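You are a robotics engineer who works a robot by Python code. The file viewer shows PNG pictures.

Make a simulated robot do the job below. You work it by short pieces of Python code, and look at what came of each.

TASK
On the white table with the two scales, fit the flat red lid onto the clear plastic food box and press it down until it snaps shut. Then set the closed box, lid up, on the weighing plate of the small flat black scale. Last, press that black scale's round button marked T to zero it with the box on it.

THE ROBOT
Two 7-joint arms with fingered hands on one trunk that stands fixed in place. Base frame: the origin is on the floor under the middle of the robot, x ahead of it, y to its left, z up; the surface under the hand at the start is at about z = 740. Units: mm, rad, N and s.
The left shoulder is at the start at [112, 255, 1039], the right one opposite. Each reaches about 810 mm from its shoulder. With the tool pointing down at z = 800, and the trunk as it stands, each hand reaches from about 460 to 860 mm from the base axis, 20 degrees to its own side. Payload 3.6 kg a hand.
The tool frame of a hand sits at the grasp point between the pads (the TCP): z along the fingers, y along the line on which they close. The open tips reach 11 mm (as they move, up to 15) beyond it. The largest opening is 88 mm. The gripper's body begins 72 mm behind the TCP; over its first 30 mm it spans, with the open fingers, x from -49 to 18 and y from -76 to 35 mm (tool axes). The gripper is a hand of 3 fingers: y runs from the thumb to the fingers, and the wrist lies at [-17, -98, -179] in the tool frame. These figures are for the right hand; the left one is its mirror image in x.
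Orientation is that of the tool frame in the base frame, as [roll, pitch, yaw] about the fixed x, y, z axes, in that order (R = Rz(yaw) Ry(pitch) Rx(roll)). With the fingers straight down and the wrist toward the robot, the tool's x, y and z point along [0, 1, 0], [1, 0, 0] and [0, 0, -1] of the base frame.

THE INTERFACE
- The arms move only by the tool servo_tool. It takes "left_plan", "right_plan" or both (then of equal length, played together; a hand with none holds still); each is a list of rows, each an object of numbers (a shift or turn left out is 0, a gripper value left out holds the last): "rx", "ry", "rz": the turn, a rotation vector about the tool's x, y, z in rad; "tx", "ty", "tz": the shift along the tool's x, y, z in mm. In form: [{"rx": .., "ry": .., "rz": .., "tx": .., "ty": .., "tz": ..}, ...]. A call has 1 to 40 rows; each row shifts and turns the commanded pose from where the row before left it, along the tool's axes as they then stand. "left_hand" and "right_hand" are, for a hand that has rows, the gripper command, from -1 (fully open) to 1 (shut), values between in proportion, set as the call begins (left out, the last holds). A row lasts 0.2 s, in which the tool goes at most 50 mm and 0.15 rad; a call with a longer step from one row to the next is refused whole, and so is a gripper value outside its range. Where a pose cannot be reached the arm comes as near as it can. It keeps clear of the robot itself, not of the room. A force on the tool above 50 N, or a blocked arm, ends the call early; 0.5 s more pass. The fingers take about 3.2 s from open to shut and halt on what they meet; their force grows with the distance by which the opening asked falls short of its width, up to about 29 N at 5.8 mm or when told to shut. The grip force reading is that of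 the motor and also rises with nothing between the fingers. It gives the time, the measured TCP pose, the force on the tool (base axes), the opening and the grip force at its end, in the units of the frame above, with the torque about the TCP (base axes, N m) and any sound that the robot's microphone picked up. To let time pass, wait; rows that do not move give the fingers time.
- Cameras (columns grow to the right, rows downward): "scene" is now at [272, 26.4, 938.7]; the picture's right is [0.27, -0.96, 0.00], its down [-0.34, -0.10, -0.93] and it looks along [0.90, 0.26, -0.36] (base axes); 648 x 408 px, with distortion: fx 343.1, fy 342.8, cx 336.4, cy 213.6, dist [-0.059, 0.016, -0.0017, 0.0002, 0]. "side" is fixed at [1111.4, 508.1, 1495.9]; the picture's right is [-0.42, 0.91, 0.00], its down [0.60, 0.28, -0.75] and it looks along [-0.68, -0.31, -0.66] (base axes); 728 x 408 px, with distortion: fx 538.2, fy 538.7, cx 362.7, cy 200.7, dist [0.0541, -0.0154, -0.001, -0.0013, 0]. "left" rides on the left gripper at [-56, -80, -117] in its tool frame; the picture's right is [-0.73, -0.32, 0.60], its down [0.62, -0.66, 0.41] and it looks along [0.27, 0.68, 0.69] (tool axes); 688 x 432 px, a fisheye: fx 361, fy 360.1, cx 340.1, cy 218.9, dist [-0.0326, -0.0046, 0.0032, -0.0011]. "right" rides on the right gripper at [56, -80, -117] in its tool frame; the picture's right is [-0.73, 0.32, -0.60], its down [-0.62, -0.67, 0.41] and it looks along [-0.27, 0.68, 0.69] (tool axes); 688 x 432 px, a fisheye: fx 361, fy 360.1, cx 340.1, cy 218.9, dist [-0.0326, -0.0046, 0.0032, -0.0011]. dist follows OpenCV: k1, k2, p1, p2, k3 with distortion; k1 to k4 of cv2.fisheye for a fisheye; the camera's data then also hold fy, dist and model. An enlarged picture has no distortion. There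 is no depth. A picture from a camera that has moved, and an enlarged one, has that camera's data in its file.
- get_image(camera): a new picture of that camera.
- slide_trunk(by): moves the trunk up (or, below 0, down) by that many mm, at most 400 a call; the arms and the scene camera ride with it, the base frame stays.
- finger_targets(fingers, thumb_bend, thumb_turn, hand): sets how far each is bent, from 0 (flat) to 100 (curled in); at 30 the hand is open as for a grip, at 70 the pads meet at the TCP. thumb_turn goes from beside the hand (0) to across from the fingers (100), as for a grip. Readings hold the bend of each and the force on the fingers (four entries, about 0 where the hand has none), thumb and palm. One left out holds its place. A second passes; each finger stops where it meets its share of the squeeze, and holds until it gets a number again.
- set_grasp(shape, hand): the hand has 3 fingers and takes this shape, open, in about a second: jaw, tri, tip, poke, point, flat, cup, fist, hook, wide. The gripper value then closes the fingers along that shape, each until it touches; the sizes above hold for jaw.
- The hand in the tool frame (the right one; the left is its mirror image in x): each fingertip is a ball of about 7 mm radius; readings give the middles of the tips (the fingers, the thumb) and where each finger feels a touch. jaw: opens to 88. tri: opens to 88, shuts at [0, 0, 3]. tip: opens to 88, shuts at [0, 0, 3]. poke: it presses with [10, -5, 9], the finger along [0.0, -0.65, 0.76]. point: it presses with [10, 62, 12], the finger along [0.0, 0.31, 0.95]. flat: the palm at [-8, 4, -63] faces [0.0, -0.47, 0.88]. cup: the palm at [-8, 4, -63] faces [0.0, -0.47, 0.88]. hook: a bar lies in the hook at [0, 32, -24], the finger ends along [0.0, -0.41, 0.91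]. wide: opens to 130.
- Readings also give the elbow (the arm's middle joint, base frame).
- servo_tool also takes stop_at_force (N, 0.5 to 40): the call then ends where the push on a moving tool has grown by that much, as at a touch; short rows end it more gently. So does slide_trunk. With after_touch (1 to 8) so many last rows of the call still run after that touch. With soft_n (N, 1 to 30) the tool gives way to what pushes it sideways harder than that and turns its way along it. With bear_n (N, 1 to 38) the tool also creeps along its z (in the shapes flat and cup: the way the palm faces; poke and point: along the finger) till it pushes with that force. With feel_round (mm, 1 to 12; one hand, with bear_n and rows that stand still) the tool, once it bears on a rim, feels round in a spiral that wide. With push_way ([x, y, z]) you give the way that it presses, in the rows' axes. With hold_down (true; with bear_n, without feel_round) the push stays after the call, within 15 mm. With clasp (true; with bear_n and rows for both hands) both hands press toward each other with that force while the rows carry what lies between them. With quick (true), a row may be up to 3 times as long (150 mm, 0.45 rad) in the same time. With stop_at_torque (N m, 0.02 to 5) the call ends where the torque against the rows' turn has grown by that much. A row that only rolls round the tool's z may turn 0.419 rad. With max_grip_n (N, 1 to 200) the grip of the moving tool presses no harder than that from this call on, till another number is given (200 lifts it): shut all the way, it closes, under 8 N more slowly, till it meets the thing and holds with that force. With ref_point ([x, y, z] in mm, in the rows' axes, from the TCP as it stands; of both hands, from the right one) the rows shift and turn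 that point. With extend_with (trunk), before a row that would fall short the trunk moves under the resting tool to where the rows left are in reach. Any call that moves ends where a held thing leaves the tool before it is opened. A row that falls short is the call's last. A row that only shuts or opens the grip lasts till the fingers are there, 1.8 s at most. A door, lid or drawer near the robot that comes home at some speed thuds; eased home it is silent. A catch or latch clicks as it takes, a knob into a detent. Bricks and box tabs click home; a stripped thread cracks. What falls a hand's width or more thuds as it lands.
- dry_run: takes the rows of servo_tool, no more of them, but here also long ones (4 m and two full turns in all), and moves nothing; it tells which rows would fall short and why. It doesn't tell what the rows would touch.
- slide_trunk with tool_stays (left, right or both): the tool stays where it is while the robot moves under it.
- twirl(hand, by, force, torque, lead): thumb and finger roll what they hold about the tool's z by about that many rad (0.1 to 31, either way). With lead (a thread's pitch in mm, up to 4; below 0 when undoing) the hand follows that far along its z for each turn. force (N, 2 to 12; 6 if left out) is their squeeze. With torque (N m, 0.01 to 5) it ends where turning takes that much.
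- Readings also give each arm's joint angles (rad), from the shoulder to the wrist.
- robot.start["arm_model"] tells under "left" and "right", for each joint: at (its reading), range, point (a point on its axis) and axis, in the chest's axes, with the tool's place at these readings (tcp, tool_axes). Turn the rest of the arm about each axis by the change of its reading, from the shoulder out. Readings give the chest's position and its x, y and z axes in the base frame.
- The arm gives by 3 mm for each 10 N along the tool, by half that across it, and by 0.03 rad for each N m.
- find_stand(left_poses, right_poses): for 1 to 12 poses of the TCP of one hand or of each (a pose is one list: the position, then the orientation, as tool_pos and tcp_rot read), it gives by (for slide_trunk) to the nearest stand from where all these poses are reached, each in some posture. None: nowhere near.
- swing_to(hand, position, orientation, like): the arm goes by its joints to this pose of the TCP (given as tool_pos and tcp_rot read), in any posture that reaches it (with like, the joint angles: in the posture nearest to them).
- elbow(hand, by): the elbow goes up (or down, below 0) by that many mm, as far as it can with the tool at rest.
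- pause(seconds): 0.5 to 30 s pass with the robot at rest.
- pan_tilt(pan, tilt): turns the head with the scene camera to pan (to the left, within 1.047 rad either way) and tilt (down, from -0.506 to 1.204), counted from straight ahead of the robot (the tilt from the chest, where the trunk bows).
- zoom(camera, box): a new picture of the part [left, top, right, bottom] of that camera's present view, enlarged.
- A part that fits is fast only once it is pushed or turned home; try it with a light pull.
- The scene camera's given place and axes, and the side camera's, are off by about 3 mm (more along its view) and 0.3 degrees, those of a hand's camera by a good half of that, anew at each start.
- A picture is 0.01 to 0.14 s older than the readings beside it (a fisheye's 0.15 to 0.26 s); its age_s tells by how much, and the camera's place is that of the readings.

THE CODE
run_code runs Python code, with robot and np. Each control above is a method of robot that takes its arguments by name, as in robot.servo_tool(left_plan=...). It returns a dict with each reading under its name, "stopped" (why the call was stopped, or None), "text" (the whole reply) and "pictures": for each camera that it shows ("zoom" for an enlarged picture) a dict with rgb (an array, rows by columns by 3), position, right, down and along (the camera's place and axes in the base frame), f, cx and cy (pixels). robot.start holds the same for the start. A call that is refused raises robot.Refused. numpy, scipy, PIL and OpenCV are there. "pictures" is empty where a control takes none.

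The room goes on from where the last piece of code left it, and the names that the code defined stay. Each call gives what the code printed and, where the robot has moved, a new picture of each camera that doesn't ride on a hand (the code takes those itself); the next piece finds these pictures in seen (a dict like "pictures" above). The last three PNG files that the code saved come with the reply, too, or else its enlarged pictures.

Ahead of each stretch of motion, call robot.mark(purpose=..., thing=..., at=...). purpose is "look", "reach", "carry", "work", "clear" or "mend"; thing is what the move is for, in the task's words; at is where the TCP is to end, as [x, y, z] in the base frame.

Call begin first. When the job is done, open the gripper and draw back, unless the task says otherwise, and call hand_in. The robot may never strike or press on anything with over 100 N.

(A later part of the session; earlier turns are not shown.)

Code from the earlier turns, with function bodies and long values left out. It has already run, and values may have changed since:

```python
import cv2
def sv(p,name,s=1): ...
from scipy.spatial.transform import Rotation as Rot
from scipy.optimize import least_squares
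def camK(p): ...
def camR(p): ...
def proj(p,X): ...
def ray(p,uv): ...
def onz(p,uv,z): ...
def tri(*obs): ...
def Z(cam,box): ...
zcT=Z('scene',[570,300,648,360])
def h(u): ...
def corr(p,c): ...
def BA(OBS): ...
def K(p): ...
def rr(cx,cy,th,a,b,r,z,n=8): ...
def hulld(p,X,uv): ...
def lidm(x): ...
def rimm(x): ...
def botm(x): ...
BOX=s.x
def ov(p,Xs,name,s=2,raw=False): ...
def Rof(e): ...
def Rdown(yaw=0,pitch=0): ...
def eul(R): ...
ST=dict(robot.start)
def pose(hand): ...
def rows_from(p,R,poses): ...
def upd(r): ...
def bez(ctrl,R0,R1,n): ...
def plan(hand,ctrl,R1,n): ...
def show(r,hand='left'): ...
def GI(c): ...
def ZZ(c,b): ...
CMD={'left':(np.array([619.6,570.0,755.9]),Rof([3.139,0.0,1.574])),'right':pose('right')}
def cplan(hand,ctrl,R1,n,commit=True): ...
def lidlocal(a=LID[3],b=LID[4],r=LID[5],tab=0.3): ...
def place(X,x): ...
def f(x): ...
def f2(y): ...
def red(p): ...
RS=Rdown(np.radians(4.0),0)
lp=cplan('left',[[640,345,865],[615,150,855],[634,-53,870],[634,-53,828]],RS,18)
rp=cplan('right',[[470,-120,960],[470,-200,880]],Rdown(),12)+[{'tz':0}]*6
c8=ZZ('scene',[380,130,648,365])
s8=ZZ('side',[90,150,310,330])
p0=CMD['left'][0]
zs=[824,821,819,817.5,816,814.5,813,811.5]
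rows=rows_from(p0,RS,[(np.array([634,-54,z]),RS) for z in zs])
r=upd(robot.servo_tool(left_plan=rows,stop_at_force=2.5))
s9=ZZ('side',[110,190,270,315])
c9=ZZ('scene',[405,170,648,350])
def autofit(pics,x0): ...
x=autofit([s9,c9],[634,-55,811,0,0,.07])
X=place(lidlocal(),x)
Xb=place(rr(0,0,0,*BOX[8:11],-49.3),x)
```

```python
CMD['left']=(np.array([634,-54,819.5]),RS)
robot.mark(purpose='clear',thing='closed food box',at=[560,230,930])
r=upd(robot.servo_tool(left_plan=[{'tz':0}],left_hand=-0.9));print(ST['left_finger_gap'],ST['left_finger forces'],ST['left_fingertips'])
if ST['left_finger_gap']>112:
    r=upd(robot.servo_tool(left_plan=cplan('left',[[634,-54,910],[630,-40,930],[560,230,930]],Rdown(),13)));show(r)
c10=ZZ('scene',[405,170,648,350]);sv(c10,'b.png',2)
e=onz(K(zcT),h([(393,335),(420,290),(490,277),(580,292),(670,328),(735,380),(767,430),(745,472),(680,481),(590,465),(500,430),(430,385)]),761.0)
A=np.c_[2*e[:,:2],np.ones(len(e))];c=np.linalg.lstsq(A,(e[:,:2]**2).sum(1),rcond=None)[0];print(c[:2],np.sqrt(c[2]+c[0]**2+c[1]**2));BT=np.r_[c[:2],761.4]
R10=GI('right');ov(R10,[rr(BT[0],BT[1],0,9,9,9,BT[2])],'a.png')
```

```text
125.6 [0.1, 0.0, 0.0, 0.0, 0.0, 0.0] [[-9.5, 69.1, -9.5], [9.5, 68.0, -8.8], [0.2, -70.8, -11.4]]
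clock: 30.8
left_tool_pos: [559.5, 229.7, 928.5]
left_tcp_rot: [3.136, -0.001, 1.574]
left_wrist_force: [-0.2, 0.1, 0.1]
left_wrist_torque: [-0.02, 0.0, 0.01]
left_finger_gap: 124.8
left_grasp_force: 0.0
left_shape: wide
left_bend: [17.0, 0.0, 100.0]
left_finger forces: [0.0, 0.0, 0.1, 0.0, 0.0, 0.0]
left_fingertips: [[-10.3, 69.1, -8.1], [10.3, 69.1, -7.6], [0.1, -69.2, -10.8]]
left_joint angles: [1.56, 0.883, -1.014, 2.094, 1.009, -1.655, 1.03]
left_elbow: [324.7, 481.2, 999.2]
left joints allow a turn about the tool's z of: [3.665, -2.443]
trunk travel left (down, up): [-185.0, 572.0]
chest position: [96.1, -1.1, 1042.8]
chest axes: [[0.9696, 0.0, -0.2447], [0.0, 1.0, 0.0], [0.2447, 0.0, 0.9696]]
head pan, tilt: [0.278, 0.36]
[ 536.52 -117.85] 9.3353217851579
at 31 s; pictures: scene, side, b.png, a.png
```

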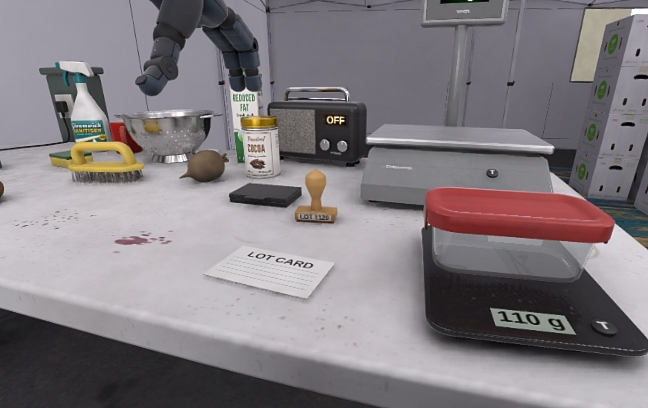

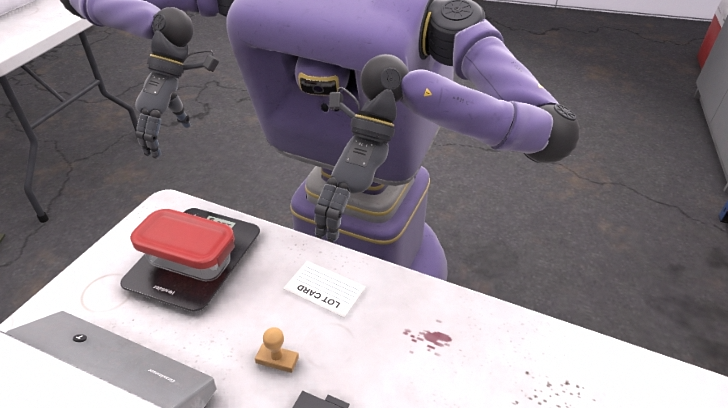

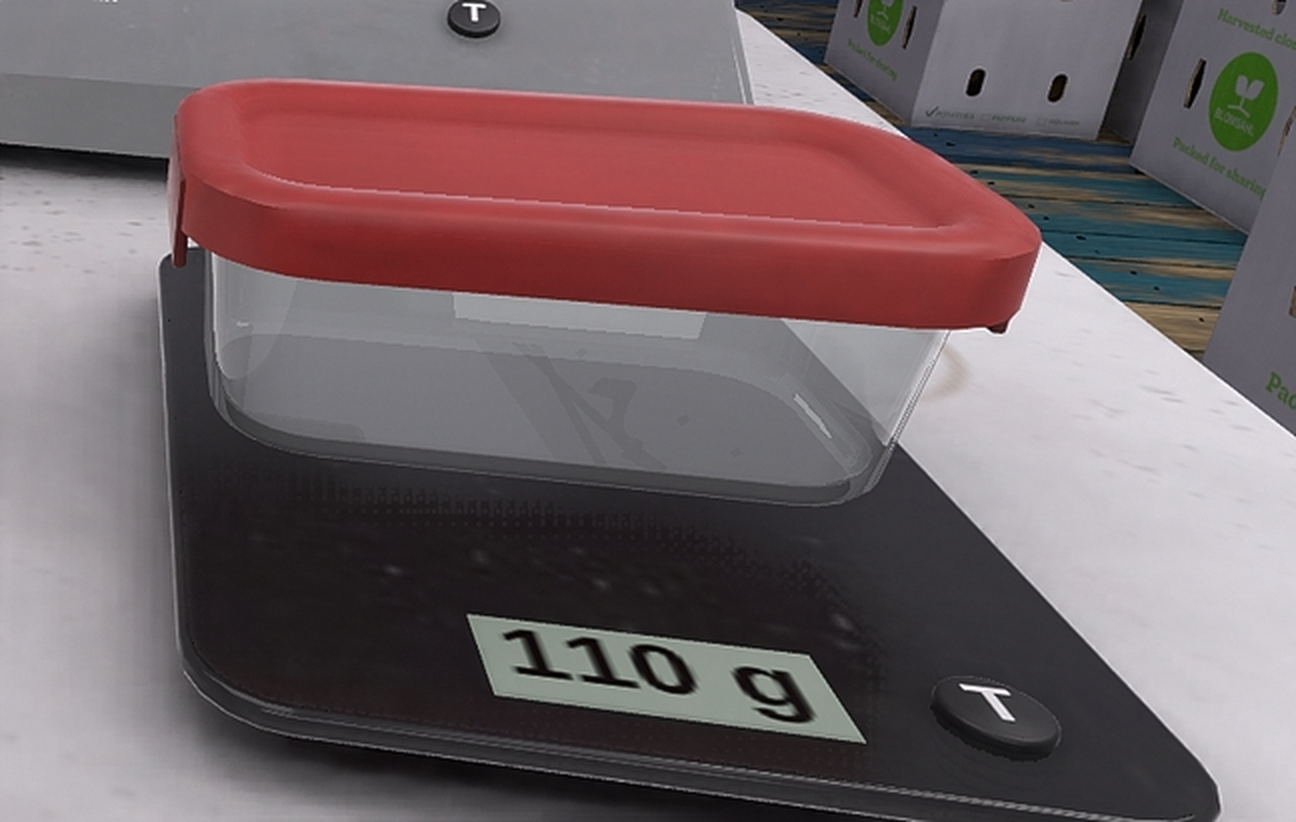

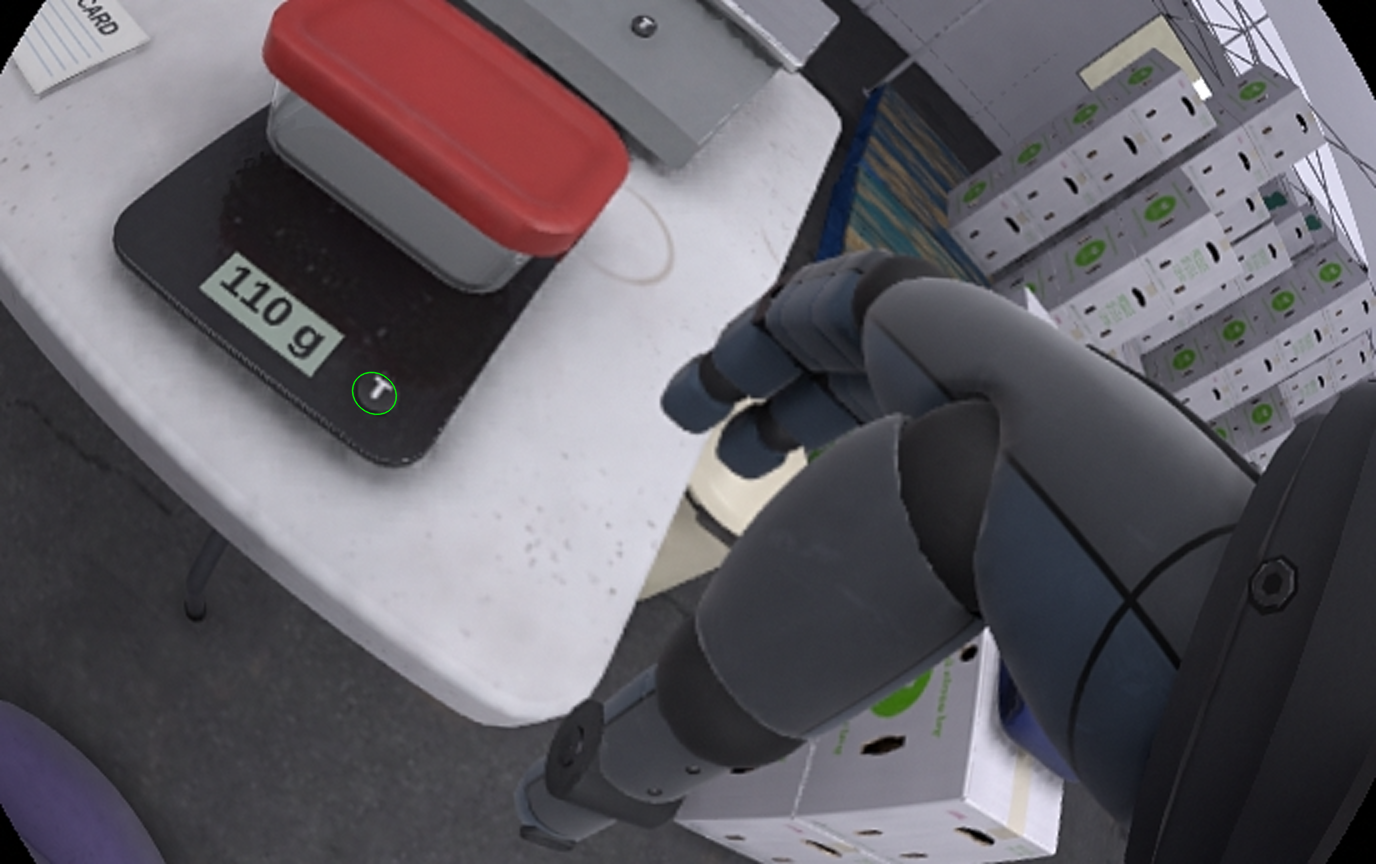

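```python
robot.mark(purpose='reach',thing="black scale's T button",at=[476.5,-128,774])
r=upd(robot.set_grasp(shape='point',hand='right'));print(ST['right_fingertips'])
tip=np.array([10,59.8,5.3])
tg=BT+[0,0,7+14]-Rdown()@tip;print(tg)
r=upd(robot.servo_tool(right_plan=cplan('right',[tg+[0,0,60],tg],Rdown(),8)));show(r,'right')
p,R=pose('right');print('tip',p+R@np.array(ST['right_fingertips'][0]))
c11=ZZ('scene',[520,250,648,360]);ov(c11,[rr(BT[0],BT[1],0,9,9,9,BT[2]),np.array([BT,BT+[0,0,21]])],'b.png')
R11=ZZ('right',[250,130,430,290]);ov(R11,[rr(BT[0],BT[1],0,9,9,9,BT[2]),np.array([BT,BT+[0,0,21]])],'a.png',1)
s11=ZZ('side',[140,160,260,245]);ov(s11,[rr(BT[0],BT[1],0,9,9,9,BT[2]),np.array([BT,BT+[0,0,21]])],'c.png')
```

```text
[[10.4, 18.2, 7.7], [-10.2, 17.8, 7.8], [20.0, 25.5, -21.2]]
[ 476.72 -127.85  787.7 ]
clock: 35.3
right_tool_pos: [475.9, -130.5, 789.7]
right_tcp_rot: [-3.141, 0.0, 1.571]
right_wrist_force: [-0.1, 0.6, 0.1]
right_wrist_torque: [0.05, 0.01, -0.02]
right_finger_gap: 82.7
right_grasp_force: 0.0
right_shape: point
right_bend: [68.0, 100.0, 62.0]
right_finger forces: [0.0, 0.0, 0.0, 0.1, 0.0, 0.1]
right_fingertips: [[9.6, 8.6, 5.4], [-9.8, 8.0, 4.8], [20.9, 17.8, -21.1]]
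right_joint angles: [1.688, 0.705, -1.702, 2.33, -2.433, 1.545, -1.461]
right_elbow: [367.2, -434.3, 1003.1]
right joints allow a turn about the tool's z of: [4.887, -1.047]
trunk travel left (down, up): [-185.0, 572.0]
chest position: [96.2, -0.8, 1042.7]
chest axes: [[0.9696, -0.0001, -0.2448], [0.0, 1.0, -0.0003], [0.2448, 0.0003, 0.9696]]
head pan, tilt: [0.278, 0.36]
tip [ 484.49 -120.9   784.29]
at 35 s; pictures: scene, side, b.png, a.png, c.png
```

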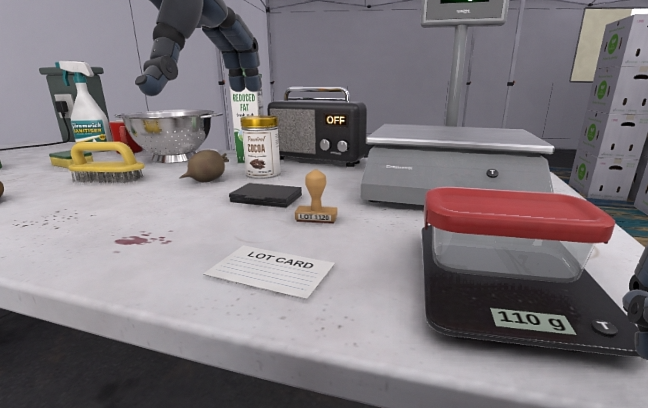

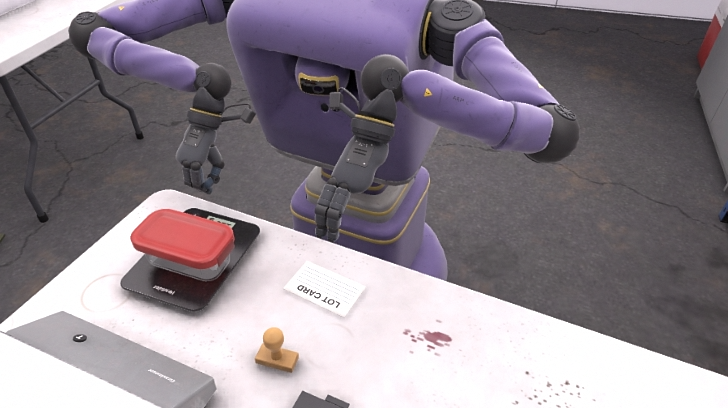

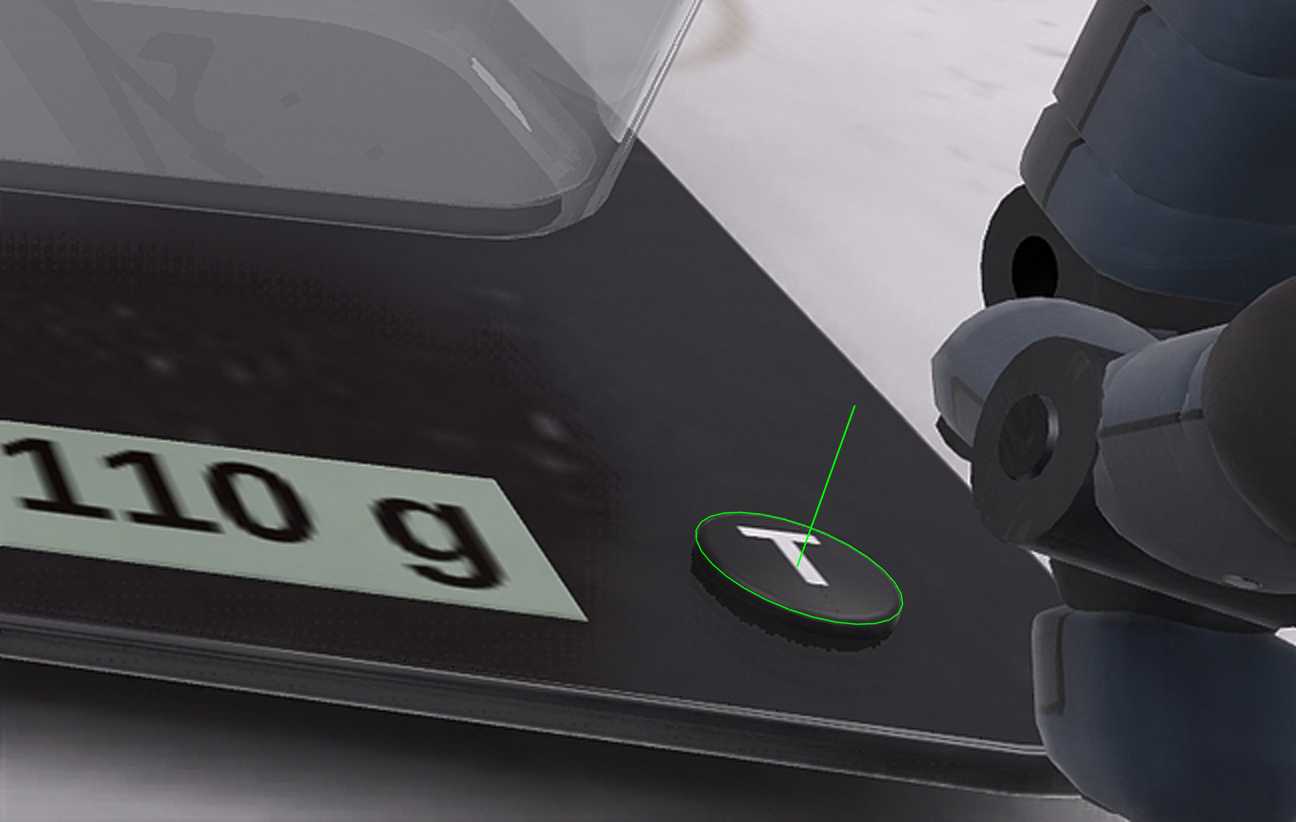

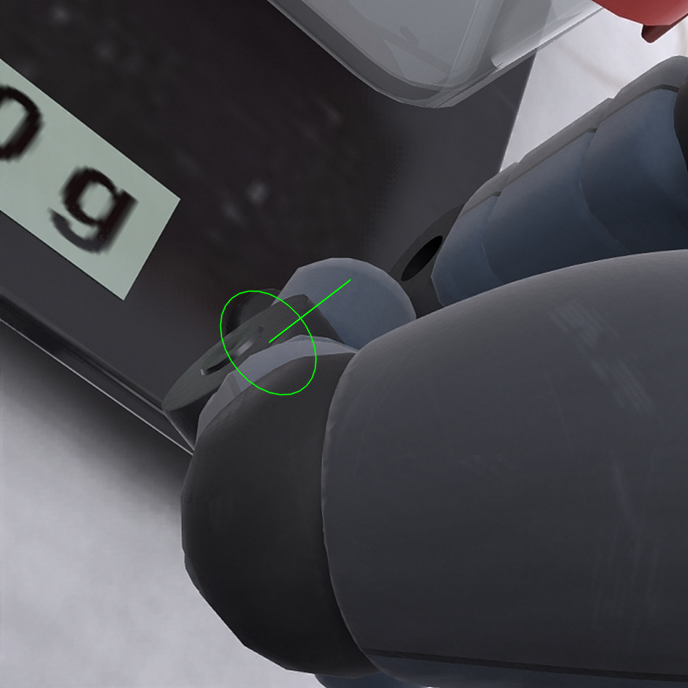

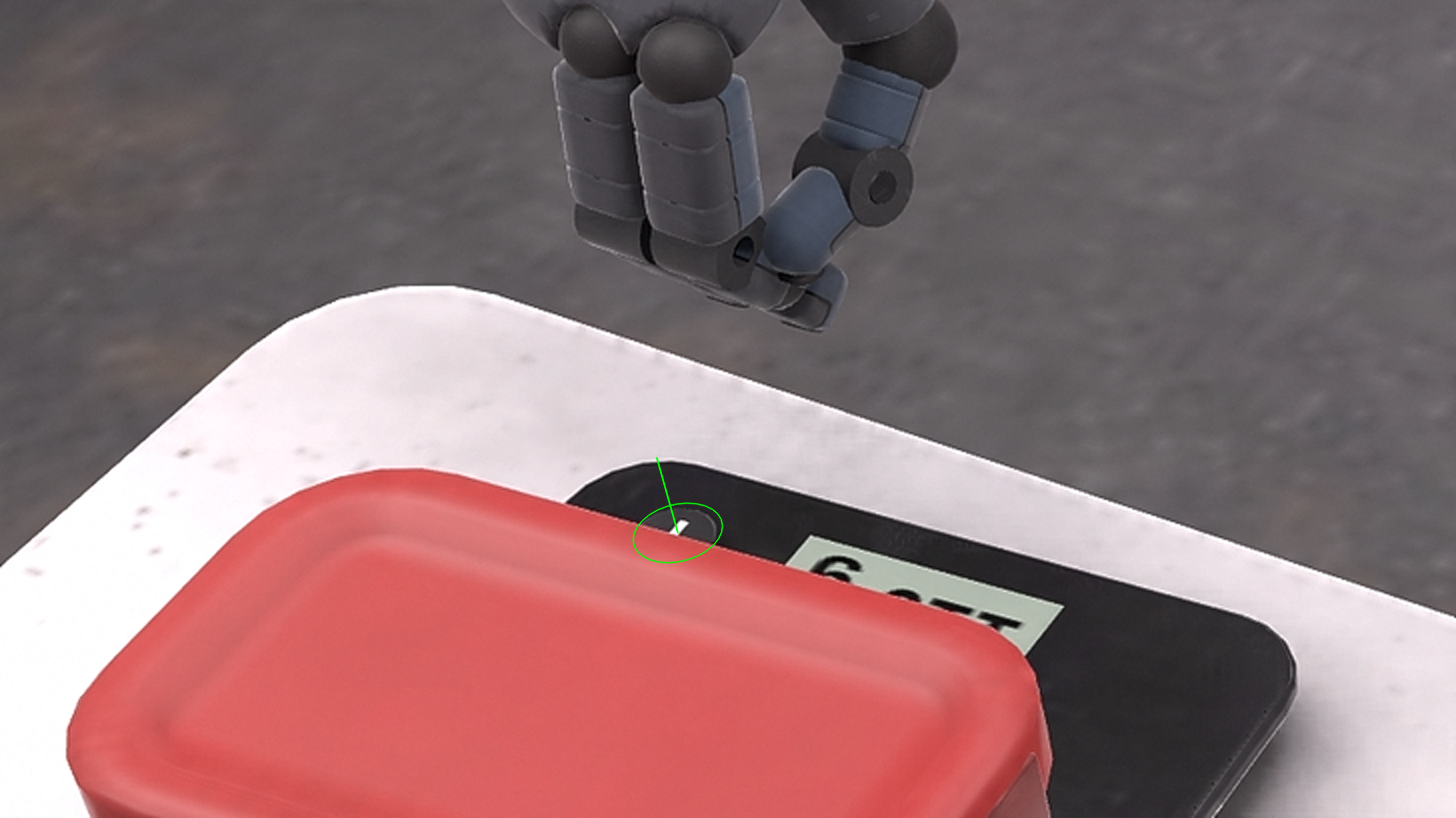

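```python
g=robot.get_image(camera='right');print(g['text']);sv(g['pictures']['right'],'a.png',1)
RP=Rdown()@Rot.from_euler('y',np.radians(-20)).as_matrix()
print(RP@np.array([10,55,1]),RP@np.array([-10,55,1]),RP@np.array([-17,-98,-179]),RP@np.array([21,18,-21]))
tg=BT+[0,0,7+10]-RP@np.array([10,55,1]);print(tg)
p,R=CMD['right']
print(robot.dry_run(right_plan=rows_from(p,R,[(tg,RP),(tg-[0,0,16],RP)]))['text'])
```

```text
taken
[55.    9.05 -4.36] [55.   -9.74  2.48] [-98.    45.25 174.02] [18.   26.92 12.55]
[ 481.52 -126.9   782.76]
every row is in reach
right fingertips at the last pose, as now bent (base frame): [[488.0, -122.0, 760.0], [488.0, -141.0, 767.0], [498.0, -102.0, 781.0]]
at 35 s; pictures: scene, side, a.png
```

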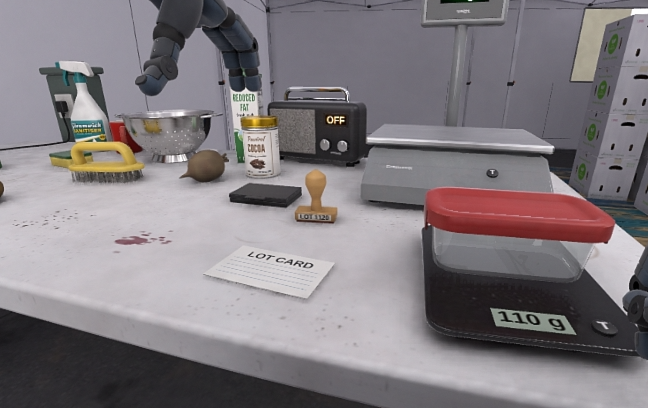

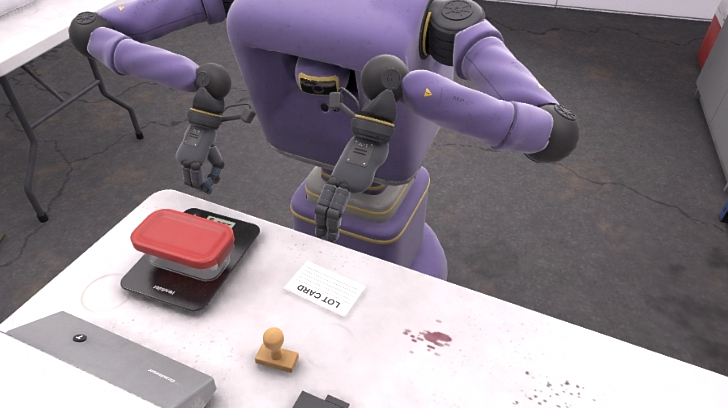

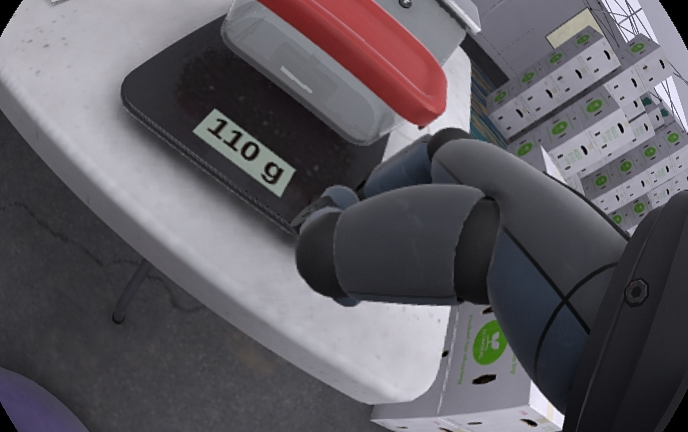

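```python
RP=Rdown()@Rot.from_euler('y',np.radians(-15)).as_matrix()
robot.mark(purpose='reach',thing="black scale's T button",at=[485.5,-128,783])
r=upd(robot.finger_targets(fingers=30,hand='right'));print(ST['right_fingertips'],ST['right_bend'])
tip=np.array([10,51,3.3])
tg=BT+[0,-0.5,7+9]-RP@tip;print(tg)
r=upd(robot.servo_tool(right_plan=cplan('right',[tg+[0.6,2.5,-2]],RP,4)));show(r,'right')
p,R=pose('right');print('tips',p+np.array(ST['right_fingertips'])@R.T)
def look():
    mk=[rr(BT[0],BT[1],0,9,9,9,BT[2]),np.array([BT,BT+[0,0,16]])]
    ov(ZZ('scene',[520,250,648,360]),mk,'b.png')
    ov(ZZ('right',[250,130,430,290]),mk,'a.png',1)
    ov(ZZ('side',[140,160,260,245]),mk,'c.png')
look()
```

```text
[[10.6, 48.8, 4.3], [-9.9, 49.2, 4.2], [15.7, 22.3, -21.6]] [32.0, 96.0, 63.0]
[ 485.52 -127.15  783.18]
clock: 37.5
right_tool_pos: [484.0, -127.2, 782.8]
right_tcp_rot: [-3.137, 0.266, 1.569]
right_wrist_force: [0.0, -0.3, -0.6]
right_wrist_torque: [0.0, 0.01, 0.01]
right_finger_gap: 22.6
right_grasp_force: 0.0
right_shape: fingers
right_bend: [30.0, 100.0, 62.0]
right_finger forces: [0.0, 0.0, 0.0, 0.0, 0.1, 0.0]
right_fingertips: [[9.9, 50.5, 4.1], [-10.0, 50.6, 4.1], [16.1, 23.0, -21.1]]
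right_joint angles: [1.733, 0.51, -1.766, 2.208, -2.379, 1.754, -1.522]
right_elbow: [399.3, -383.9, 1011.5]
right joints allow a turn about the tool's z of: [4.887, -1.222]
trunk travel left (down, up): [-185.0, 572.0]
chest position: [96.6, 0.5, 1042.4]
chest axes: [[0.9695, -0.0003, -0.2449], [0.0001, 1.0, -0.0006], [0.2449, 0.0006, 0.9695]]
head pan, tilt: [0.278, 0.36]
tips [[ 534.5  -118.88  776.02]
 [ 534.56 -138.08  781.25]
 [ 507.13 -106.19  798.82]]
at 38 s; pictures: scene, side, b.png, a.png, c.png
```

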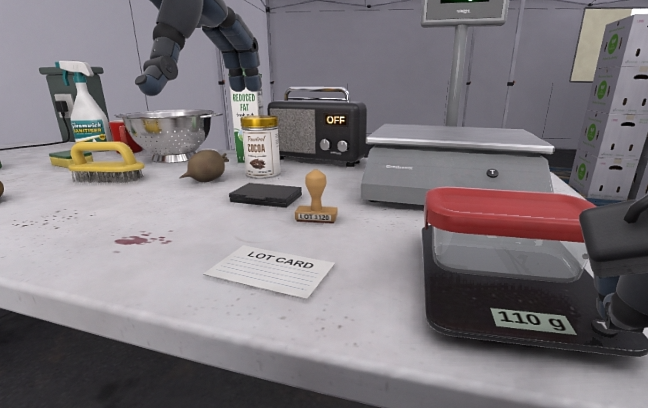

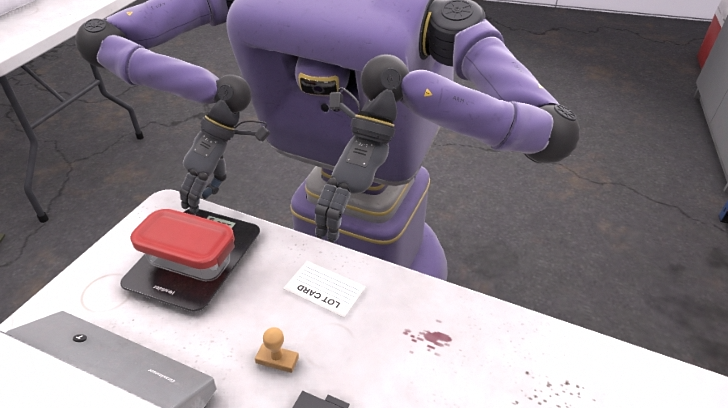

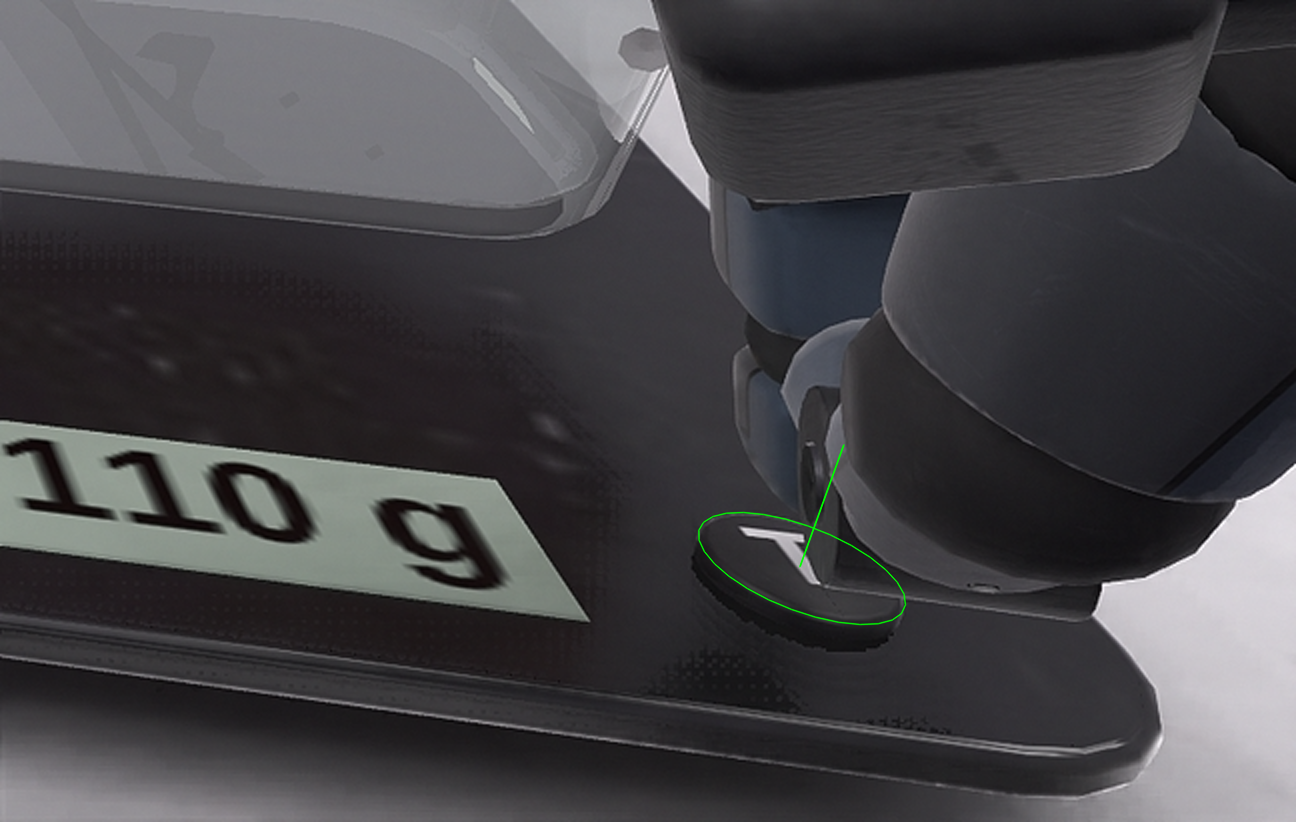

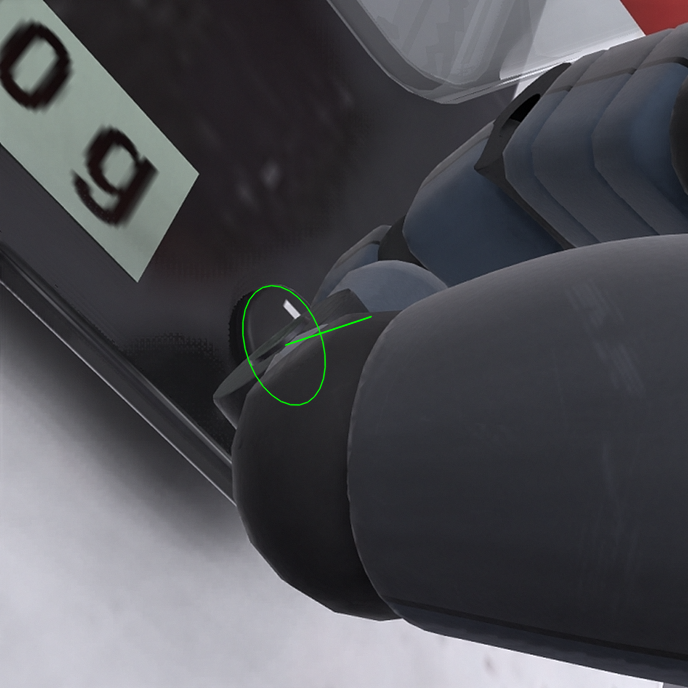

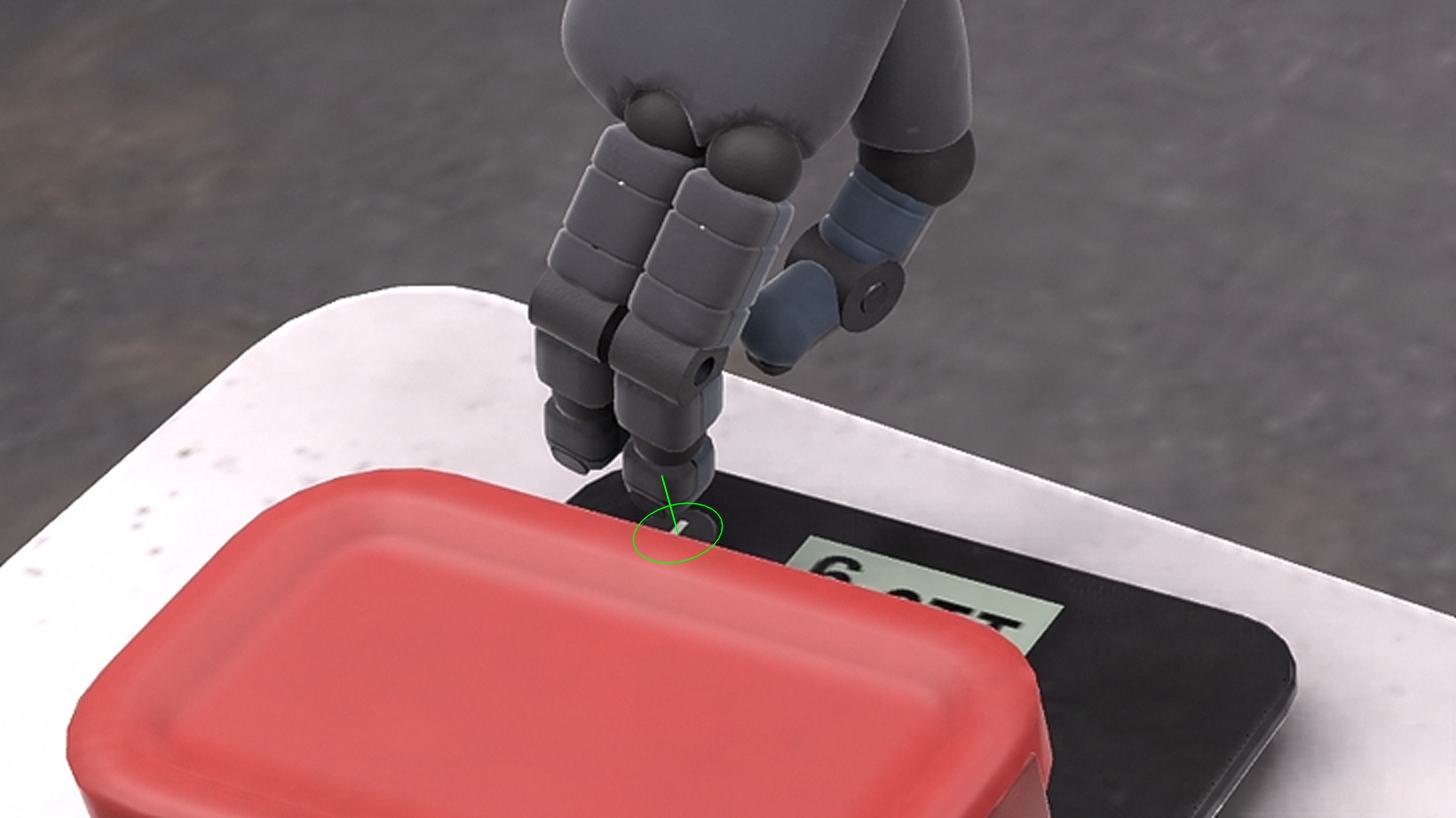

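```python
robot.mark(purpose='work',thing="black scale's T button",at=[484.5,-127.2,773])
p0,R0=CMD['right']
dz=[3,6,7.5,9,10.5,12,13.5,15,16.5,8,-4]
rows=rows_from(p0,R0,[(p0-[0,0,d],R0) for d in dz])
r=upd(robot.servo_tool(right_plan=rows,stop_at_force=6,after_touch=2));show(r,'right')
sv(ZZ('scene',[405,170,648,360]),'b.png',2)
```

```text
clock: 40.6
right_tool_pos: [484.8, -125.5, 780.3]
right_tcp_rot: [-3.137, 0.264, 1.567]
right_wrist_force: [0.1, -0.3, -0.4]
right_wrist_torque: [0.0, -0.01, -0.01]
right_finger_gap: 22.6
right_grasp_force: 0.2
right_shape: fingers
right_bend: [29.0, 100.0, 63.0]
right_finger forces: [0.0, 0.0, 0.1, 0.0, 0.1, 0.0]
right_fingertips: [[10.0, 52.9, 2.0], [-9.9, 52.9, 2.1], [14.5, 25.0, -20.7]]
right_joint angles: [1.731, 0.508, -1.768, 2.204, -2.381, 1.752, -1.52]
right_elbow: [398.3, -381.6, 1011.1]
right joints allow a turn about the tool's z of: [4.887, -1.222]
a touch in row 10; it went on from row 11
trunk travel left (down, up): [-185.0, 572.0]
chest position: [96.5, 0.4, 1042.4]
chest axes: [[0.9696, -0.0001, -0.2448], [0.0, 1.0, -0.0004], [0.2448, 0.0004, 0.9696]]
head pan, tilt: [0.278, 0.36]
heard: click
at 41 s; pictures: scene, side, b.png
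```

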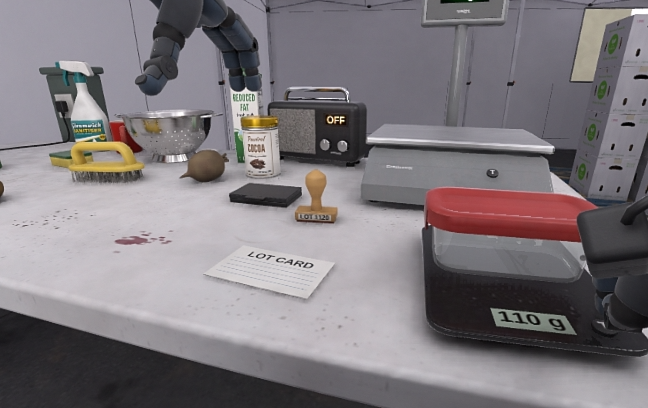

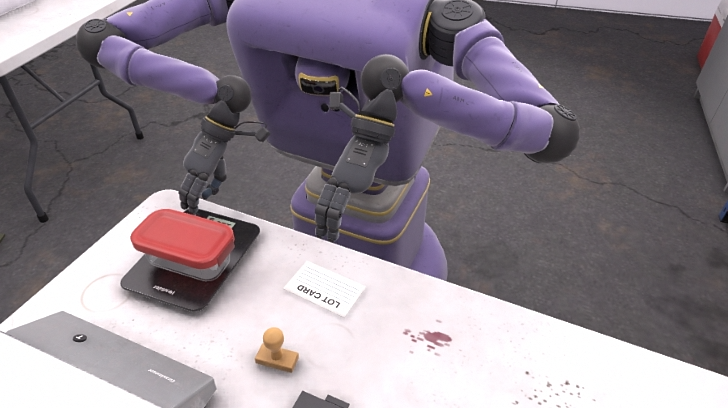

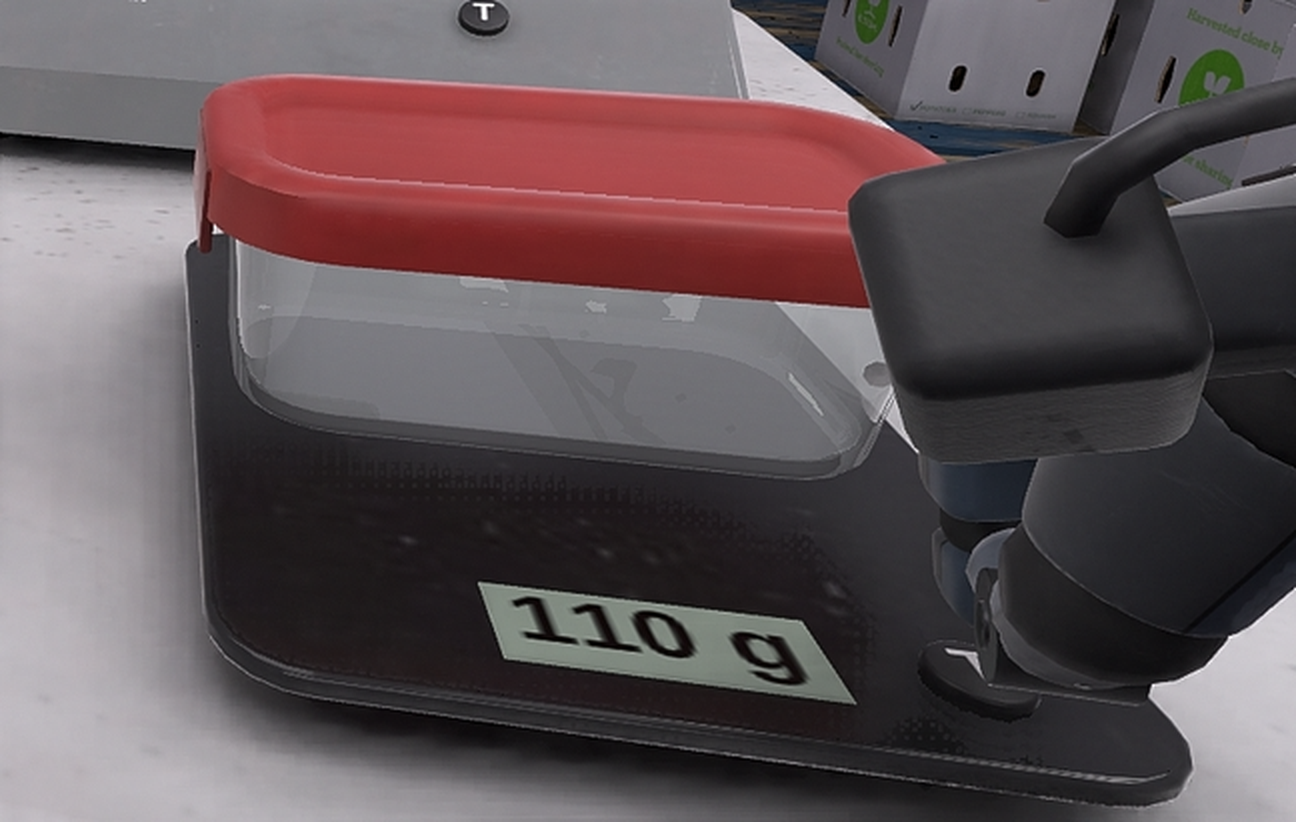

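```python
r=upd(robot.pause(seconds=1.5));show(r,'right')
sv(ZZ('scene',[405,170,648,360]),'b.png',1)
```

```text
clock: 42.1
right_tool_pos: [484.7, -126.2, 783.0]
right_tcp_rot: [-3.137, 0.266, 1.567]
right_wrist_force: [0.7, 0.0, -0.1]
right_mean force: [-0.09, -0.02, 0.33]
right_wrist_torque: [-0.01, 0.01, 0.02]
right_finger_gap: 22.5
right_grasp_force: 0.1
right_shape: fingers
right_bend: [30.0, 100.0, 62.0]
right_finger forces: [0.1, 0.0, 0.1, 0.1, 0.0, 0.0]
right_fingertips: [[9.9, 50.9, 3.5], [-9.7, 49.9, 3.3], [16.8, 22.5, -21.1]]
right_joint angles: [1.733, 0.508, -1.766, 2.204, -2.377, 1.754, -1.52]
right_elbow: [398.3, -381.6, 1011.1]
trunk travel left (down, up): [-185.0, 572.0]
chest position: [96.5, 0.4, 1042.4]
chest axes: [[0.9696, -0.0001, -0.2448], [0.0, 1.0, -0.0004], [0.2448, 0.0004, 0.9696]]
head pan, tilt: [0.278, 0.36]
at 42 s; pictures: scene, side, b.png
```

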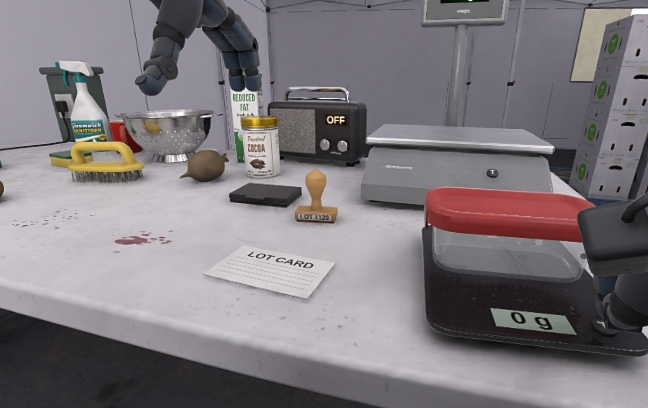

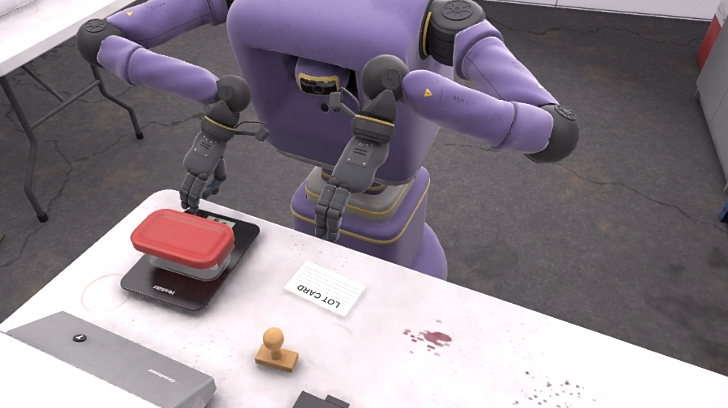

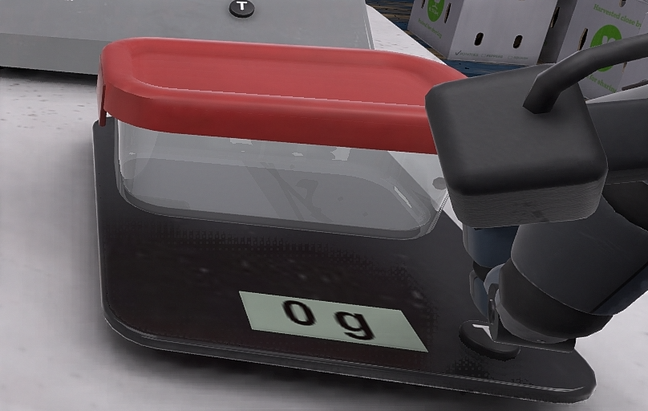

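```python
robot.mark(purpose='clear',thing="black scale's T button",at=[470,-190,910])
r=upd(robot.servo_tool(right_plan=cplan('right',[[482,-128,850],[470,-190,910]],Rdown(),8)))
r=upd(robot.set_grasp(shape='jaw',hand='right'));show(r,'right')
cF=ZZ('scene',[405,170,648,360]);sF=ZZ('side',[110,190,270,315])
x=autofit([sF,cF],[634,-55,810,0,0,.07])
sv(cF,'b.png',2);sv(sF,'c.png',2)
```

```text
clock: 45.1
right_tool_pos: [470.2, -192.6, 910.8]
right_tcp_rot: [-3.138, 0.003, 1.569]
right_wrist_force: [0.5, 0.0, 0.7]
right_wrist_torque: [-0.02, 0.0, -0.02]
right_finger_gap: 81.5
right_grasp_force: 0.1
right_shape: jaw
right_bend: [30.0, 36.0, 97.0]
right_finger forces: [0.0, 0.0, 0.0, 0.0, 0.1, 0.0]
right_fingertips: [[9.9, 50.9, 3.5], [-9.7, 49.9, 3.3], [1.6, -47.6, 2.3]]
right_joint angles: [1.911, 0.949, -1.452, 2.426, -2.026, 1.595, -1.688]
right_elbow: [315.7, -490.3, 1062.6]
trunk travel left (down, up): [-185.0, 572.0]
chest position: [96.4, 0.3, 1042.1]
chest axes: [[0.9696, 0.0, -0.2446], [0.0, 1.0, 0.0], [0.2446, 0.0, 0.9696]]
head pan, tilt: [0.278, 0.36]
[634.26 -53.99 809.8 ] [-0.02  0.41  4.11] 1575 0.6107134850141275
at 46 s; pictures: scene, side, b.png, c.png
```

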